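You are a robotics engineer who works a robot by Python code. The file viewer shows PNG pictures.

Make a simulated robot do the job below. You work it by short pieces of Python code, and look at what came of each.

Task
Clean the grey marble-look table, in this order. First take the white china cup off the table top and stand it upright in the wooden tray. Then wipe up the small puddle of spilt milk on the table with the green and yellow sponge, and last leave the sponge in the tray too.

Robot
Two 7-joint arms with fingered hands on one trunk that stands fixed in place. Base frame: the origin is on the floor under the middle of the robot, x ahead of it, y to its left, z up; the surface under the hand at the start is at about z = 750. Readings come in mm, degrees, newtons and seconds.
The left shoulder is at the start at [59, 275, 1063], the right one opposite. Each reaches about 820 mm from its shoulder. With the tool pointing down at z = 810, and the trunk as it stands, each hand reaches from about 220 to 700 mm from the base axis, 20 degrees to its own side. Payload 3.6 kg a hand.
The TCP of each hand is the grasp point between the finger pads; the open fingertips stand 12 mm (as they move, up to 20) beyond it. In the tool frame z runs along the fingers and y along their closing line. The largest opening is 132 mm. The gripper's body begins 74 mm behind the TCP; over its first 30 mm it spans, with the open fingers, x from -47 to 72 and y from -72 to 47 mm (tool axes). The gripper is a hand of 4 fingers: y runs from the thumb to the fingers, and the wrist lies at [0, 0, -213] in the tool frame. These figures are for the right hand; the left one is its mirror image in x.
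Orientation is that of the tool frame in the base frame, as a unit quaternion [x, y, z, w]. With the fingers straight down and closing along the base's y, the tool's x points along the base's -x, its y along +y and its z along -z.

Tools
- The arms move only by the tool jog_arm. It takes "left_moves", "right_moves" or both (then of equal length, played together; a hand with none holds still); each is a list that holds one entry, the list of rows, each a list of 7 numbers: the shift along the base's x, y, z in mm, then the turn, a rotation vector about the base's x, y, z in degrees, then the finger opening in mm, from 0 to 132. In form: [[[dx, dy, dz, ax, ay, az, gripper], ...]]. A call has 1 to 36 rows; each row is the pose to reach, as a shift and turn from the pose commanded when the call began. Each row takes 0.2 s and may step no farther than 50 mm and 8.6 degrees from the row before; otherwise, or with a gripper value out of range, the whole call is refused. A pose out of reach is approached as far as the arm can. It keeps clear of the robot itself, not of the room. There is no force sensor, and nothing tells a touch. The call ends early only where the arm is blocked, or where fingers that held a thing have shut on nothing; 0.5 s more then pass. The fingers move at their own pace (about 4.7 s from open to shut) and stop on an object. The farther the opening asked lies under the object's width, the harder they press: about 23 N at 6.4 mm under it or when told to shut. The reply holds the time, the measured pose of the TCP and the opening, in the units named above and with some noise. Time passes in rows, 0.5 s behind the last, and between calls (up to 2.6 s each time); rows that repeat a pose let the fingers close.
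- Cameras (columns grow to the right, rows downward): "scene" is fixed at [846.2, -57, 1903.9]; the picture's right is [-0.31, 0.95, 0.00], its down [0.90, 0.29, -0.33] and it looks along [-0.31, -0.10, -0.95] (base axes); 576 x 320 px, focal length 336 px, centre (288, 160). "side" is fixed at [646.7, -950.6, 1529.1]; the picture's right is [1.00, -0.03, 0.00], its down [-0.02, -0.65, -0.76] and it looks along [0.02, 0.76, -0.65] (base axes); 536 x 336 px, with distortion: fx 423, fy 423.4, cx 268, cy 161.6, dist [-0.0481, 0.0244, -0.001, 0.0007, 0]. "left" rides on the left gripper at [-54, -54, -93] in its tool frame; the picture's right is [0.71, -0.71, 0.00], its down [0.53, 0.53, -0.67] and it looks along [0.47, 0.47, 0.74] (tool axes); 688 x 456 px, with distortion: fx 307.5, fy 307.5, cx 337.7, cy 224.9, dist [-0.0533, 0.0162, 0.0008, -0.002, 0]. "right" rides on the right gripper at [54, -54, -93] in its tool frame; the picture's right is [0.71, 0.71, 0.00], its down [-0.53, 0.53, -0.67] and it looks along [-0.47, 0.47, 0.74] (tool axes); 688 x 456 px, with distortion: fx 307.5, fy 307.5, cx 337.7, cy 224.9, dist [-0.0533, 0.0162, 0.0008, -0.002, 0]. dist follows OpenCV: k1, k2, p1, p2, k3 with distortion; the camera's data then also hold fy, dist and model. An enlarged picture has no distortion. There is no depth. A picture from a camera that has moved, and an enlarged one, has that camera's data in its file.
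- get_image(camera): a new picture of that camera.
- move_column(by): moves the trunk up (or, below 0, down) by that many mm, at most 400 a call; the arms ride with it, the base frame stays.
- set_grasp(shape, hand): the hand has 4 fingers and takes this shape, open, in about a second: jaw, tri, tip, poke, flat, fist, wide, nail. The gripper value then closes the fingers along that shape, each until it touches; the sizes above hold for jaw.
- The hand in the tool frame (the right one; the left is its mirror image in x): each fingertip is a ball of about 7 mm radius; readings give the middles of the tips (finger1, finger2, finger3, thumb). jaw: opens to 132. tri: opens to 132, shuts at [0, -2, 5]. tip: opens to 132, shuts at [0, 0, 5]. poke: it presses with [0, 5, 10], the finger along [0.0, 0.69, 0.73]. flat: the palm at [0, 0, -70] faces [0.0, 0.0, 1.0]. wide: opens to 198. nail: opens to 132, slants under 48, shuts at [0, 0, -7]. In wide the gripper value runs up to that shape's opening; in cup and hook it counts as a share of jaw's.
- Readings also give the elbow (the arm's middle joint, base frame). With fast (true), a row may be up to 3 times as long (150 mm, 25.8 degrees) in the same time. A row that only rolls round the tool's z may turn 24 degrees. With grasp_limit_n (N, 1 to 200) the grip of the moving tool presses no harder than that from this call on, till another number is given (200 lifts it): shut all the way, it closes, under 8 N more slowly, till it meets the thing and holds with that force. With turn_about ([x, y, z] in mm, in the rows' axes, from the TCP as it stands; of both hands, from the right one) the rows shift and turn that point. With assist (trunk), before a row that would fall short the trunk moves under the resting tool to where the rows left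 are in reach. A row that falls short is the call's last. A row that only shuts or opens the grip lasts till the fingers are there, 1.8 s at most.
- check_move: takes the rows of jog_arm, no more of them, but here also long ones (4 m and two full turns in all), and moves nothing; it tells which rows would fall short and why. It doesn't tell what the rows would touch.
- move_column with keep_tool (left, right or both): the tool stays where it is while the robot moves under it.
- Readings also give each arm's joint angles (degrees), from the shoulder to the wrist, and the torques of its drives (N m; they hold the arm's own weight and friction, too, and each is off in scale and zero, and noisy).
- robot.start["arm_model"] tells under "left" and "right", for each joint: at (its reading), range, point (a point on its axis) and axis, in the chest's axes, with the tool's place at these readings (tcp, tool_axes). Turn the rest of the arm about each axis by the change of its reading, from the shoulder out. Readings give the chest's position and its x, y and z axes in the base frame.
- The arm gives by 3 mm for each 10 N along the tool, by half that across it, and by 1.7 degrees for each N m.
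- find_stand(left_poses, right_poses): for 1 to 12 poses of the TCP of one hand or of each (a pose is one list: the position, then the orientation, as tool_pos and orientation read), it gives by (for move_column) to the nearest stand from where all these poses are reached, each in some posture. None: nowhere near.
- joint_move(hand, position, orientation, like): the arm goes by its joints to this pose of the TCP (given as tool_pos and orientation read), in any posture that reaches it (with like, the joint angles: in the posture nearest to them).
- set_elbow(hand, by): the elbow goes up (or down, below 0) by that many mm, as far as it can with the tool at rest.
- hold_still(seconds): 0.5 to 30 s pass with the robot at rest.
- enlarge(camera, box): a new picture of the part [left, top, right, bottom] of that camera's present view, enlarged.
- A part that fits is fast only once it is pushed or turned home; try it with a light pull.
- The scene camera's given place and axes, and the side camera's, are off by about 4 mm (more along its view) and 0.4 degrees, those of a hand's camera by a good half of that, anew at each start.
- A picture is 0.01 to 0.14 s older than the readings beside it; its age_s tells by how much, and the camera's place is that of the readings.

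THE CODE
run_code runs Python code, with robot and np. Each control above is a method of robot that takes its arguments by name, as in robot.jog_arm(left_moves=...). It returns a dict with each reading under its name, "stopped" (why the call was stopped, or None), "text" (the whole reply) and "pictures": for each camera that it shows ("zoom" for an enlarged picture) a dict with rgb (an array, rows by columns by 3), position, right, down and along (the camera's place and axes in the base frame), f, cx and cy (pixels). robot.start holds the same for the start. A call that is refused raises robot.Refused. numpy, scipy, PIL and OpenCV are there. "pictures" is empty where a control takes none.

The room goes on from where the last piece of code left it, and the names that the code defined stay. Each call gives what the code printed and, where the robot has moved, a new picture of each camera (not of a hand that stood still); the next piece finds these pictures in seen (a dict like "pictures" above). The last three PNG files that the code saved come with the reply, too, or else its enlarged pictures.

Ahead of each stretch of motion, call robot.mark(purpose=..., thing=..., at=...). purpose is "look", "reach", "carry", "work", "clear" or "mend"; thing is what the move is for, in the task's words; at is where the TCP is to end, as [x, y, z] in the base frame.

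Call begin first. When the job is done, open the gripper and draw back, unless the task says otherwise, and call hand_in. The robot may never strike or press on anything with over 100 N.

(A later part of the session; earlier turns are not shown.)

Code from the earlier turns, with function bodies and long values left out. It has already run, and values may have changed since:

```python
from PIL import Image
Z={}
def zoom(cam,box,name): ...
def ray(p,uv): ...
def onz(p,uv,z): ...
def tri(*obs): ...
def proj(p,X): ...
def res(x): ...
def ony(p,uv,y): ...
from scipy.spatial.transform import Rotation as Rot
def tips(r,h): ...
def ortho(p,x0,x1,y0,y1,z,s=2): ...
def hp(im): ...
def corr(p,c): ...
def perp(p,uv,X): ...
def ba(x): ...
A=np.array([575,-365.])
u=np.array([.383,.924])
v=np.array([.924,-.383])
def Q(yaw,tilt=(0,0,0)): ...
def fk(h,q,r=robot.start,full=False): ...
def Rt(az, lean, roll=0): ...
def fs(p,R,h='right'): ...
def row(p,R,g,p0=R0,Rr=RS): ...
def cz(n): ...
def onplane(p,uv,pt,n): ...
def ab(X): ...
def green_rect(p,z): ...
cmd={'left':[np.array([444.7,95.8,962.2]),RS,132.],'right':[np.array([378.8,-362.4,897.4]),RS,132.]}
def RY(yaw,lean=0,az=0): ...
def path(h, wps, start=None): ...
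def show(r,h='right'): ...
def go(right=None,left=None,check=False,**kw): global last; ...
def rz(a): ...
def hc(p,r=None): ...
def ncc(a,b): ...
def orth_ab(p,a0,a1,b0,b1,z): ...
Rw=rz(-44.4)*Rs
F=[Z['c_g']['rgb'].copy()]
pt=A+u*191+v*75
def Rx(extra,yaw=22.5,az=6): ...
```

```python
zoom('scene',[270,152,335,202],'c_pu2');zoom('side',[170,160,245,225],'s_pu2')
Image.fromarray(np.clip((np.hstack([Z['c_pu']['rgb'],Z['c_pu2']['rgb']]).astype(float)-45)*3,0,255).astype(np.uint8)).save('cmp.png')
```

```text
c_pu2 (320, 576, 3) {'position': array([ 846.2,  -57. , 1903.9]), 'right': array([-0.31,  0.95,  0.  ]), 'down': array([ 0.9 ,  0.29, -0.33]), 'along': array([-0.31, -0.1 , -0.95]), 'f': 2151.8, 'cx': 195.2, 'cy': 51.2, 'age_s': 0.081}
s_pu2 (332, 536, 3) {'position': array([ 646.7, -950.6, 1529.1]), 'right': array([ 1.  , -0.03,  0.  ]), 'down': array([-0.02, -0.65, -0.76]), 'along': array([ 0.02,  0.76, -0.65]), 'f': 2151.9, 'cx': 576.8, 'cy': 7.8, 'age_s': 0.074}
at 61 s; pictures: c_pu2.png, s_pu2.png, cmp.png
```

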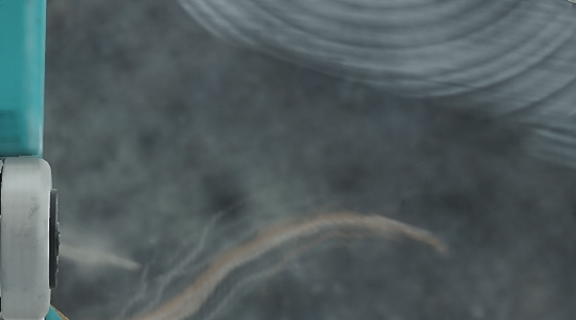

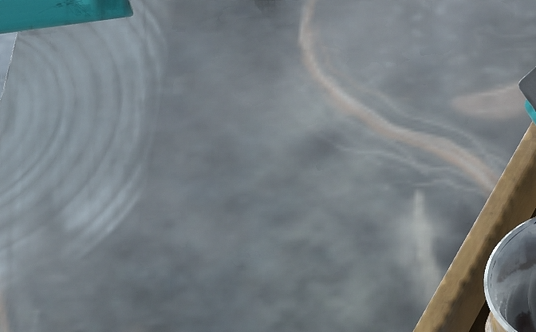

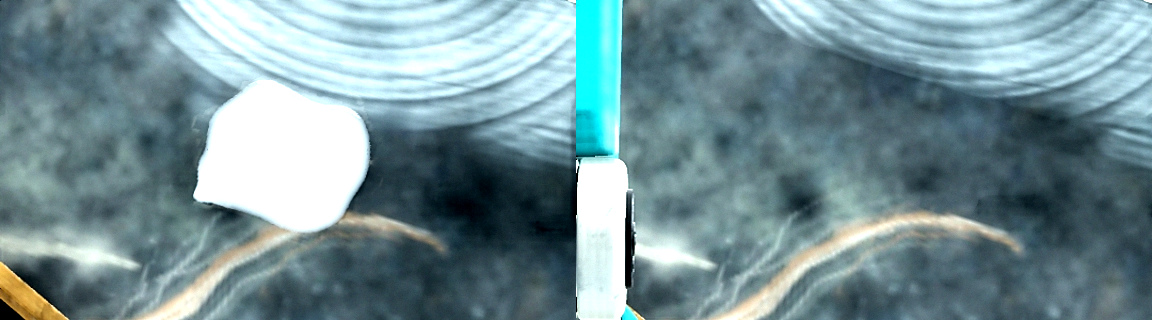

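```python
robot.mark(purpose='carry',thing='green and yellow sponge',at=[717,-217,786])
r=go([(5,[*pt,786],Rx(7.3),52)])
robot.mark(purpose='clear',thing='green and yellow sponge',at=[500,-260,910])
r=last=robot.jog_arm(right_moves=[[[0,0,0,0,0,0,104]]]);cmd['right'][2]=104.;show(r)
zoom('side',[235,150,345,260],'s_g');
```

```text
right max step 13.6 0.5
stopped None t 62.5
tool_pos [718.4, -216.8, 788.3]
orientation [-0.194, 0.976, -0.008, 0.098]
grip_width 48.4
fingertips [[40.2, -0.5, 5.6], [0.3, 28.0, 6.7], [-41.2, 0.1, 5.1], [-0.2, -30.5, 6.5]]
joint angles [100.5, 25.7, -67.8, 21.1, 84.0, -83.5, -96.5]
joint torques [18.3, 5.25, 2.49, 0.98, -0.14, 0.18, 0.0]
elbow [390.9, -274.6, 977.9]
chest [36.8, 0.6, 941.6] err [0.95 0.44 2.3 ] [-0.03  0.01 -0.03]
stopped None t 63.7
tool_pos [717.2, -218.3, 786.2]
orientation [-0.194, 0.976, -0.008, 0.098]
grip_width 104.0
fingertips [[59.1, 0.2, 4.5], [0.5, 58.7, 5.1], [-59.4, -0.6, 5.2], [0.1, -59.5, 6.6]]
joint angles [100.4, 25.9, -67.8, 21.5, 84.0, -83.5, -96.3]
joint torques [18.0, 5.28, 2.57, 1.35, -0.11, 0.09, 0.05]
elbow [391.3, -275.2, 977.4]
chest [36.8, 0.4, 941.6] err [-0.25 -1.06  0.2 ] [-0.03  0.01 -0.03]
s_g (332, 536, 3) {'position': array([ 646.7, -950.6, 1529.1]), 'right': array([ 1.  , -0.03,  0.  ]), 'down': array([-0.02, -0.65, -0.76]), 'along': array([ 0.02,  0.76, -0.65]), 'f': 1271.6, 'cx': 201.5, 'cy': 34.8, 'age_s': 0.094}
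at 64 s; pictures: scene, right, side, s_g.png
```

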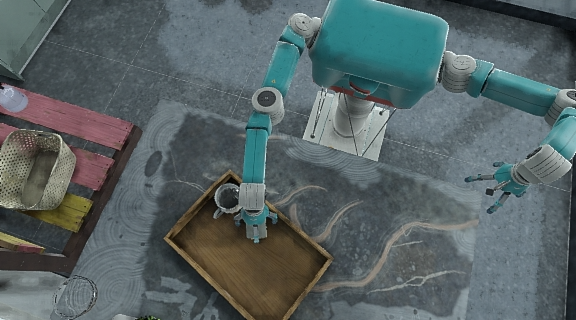

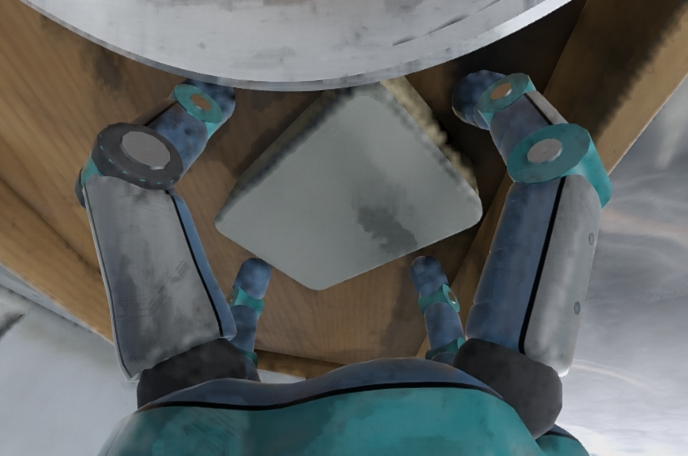

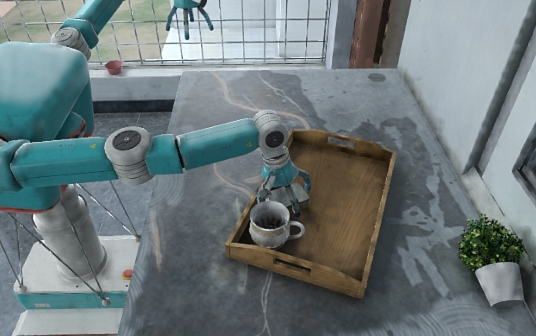

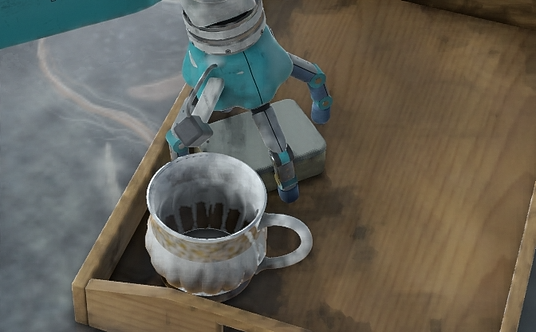

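```python
wr=[(3,[pt[0]-2,pt[1]+1,828],Rx(9),104),(6,[690,-212,885],Rx(9),110),(14,[480,-300,905],RY(15,2,0),132)]
go(wr,check=True)
robot.mark(purpose='clear',thing='green and yellow sponge',at=[480,-300,905])
r=go(wr)
zoom('side',[215,150,345,280],'s_g');zoom('scene',[195,140,345,260],'c_g');
```

```text
right max step 40.0 2.4
every row is in reach
right fingertips at the last pose, as now bent (base frame): [[423.0, -315.0, 899.0], [464.0, -243.0, 900.0], [537.0, -285.0, 903.0], [495.0, -357.0, 901.0]]
right max step 40.0 2.4
stopped None t 66.9
tool_pos [479.0, -301.9, 905.7]
orientation [-0.13, 0.991, -0.001, 0.018]
grip_width 131.4
fingertips [[72.5, 0.4, 5.5], [0.4, 73.1, 4.8], [-73.0, 0.0, 5.7], [-0.4, -73.5, 4.5]]
joint angles [98.1, 74.7, -60.5, 101.2, 105.5, -103.7, -53.4]
joint torques [11.72, 3.48, 5.81, -0.7, -0.04, 0.03, 0.03]
elbow [281.3, -501.3, 1037.3]
chest [36.7, 0.3, 941.4] err [-1.  -1.9  0.7] [ 0.16 -0.06 -0.05]
s_g (332, 536, 3) {'position': array([ 646.7, -950.6, 1529.1]), 'right': array([ 1.  , -0.03,  0.  ]), 'down': array([-0.02, -0.65, -0.76]), 'along': array([ 0.02,  0.76, -0.65]), 'f': 1075.2, 'cx': 237.2, 'cy': 29.3, 'age_s': 0.082}
c_g (320, 576, 3) {'position': array([ 846.2,  -57. , 1903.9]), 'right': array([-0.31,  0.95,  0.  ]), 'down': array([ 0.9 ,  0.29, -0.33]), 'along': array([-0.31, -0.1 , -0.95]), 'f': 896.6, 'cx': 336.0, 'cy': 53.3, 'age_s': 0.089}
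at 67 s; pictures: scene, right, side, s_g.png, c_g.png
```

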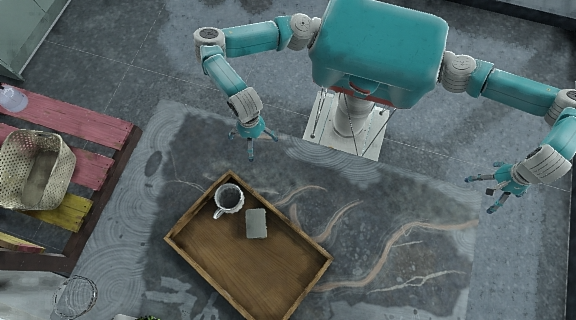

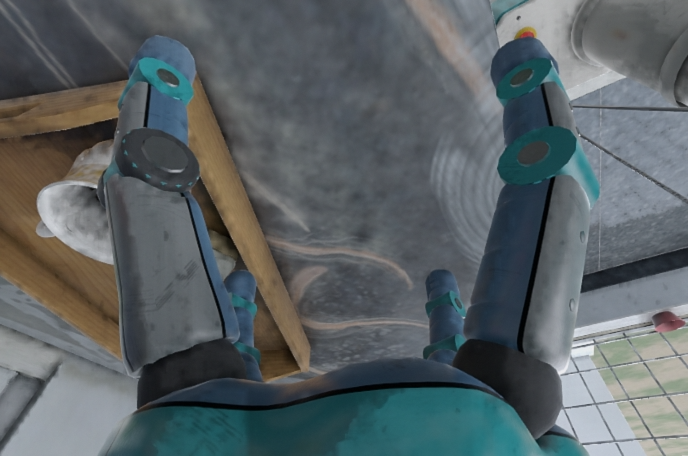

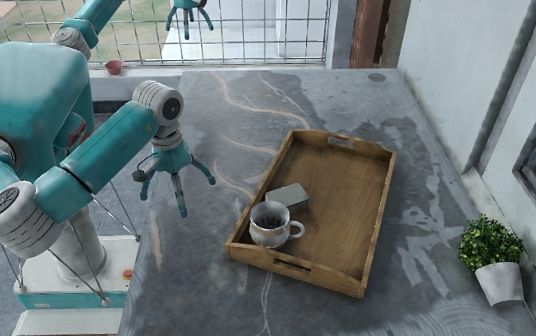

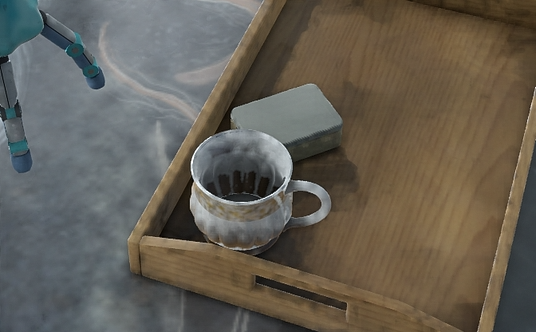

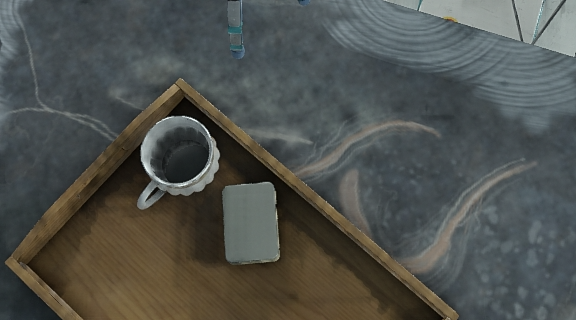

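Request:
hand_in()

```text
Handed in.
```

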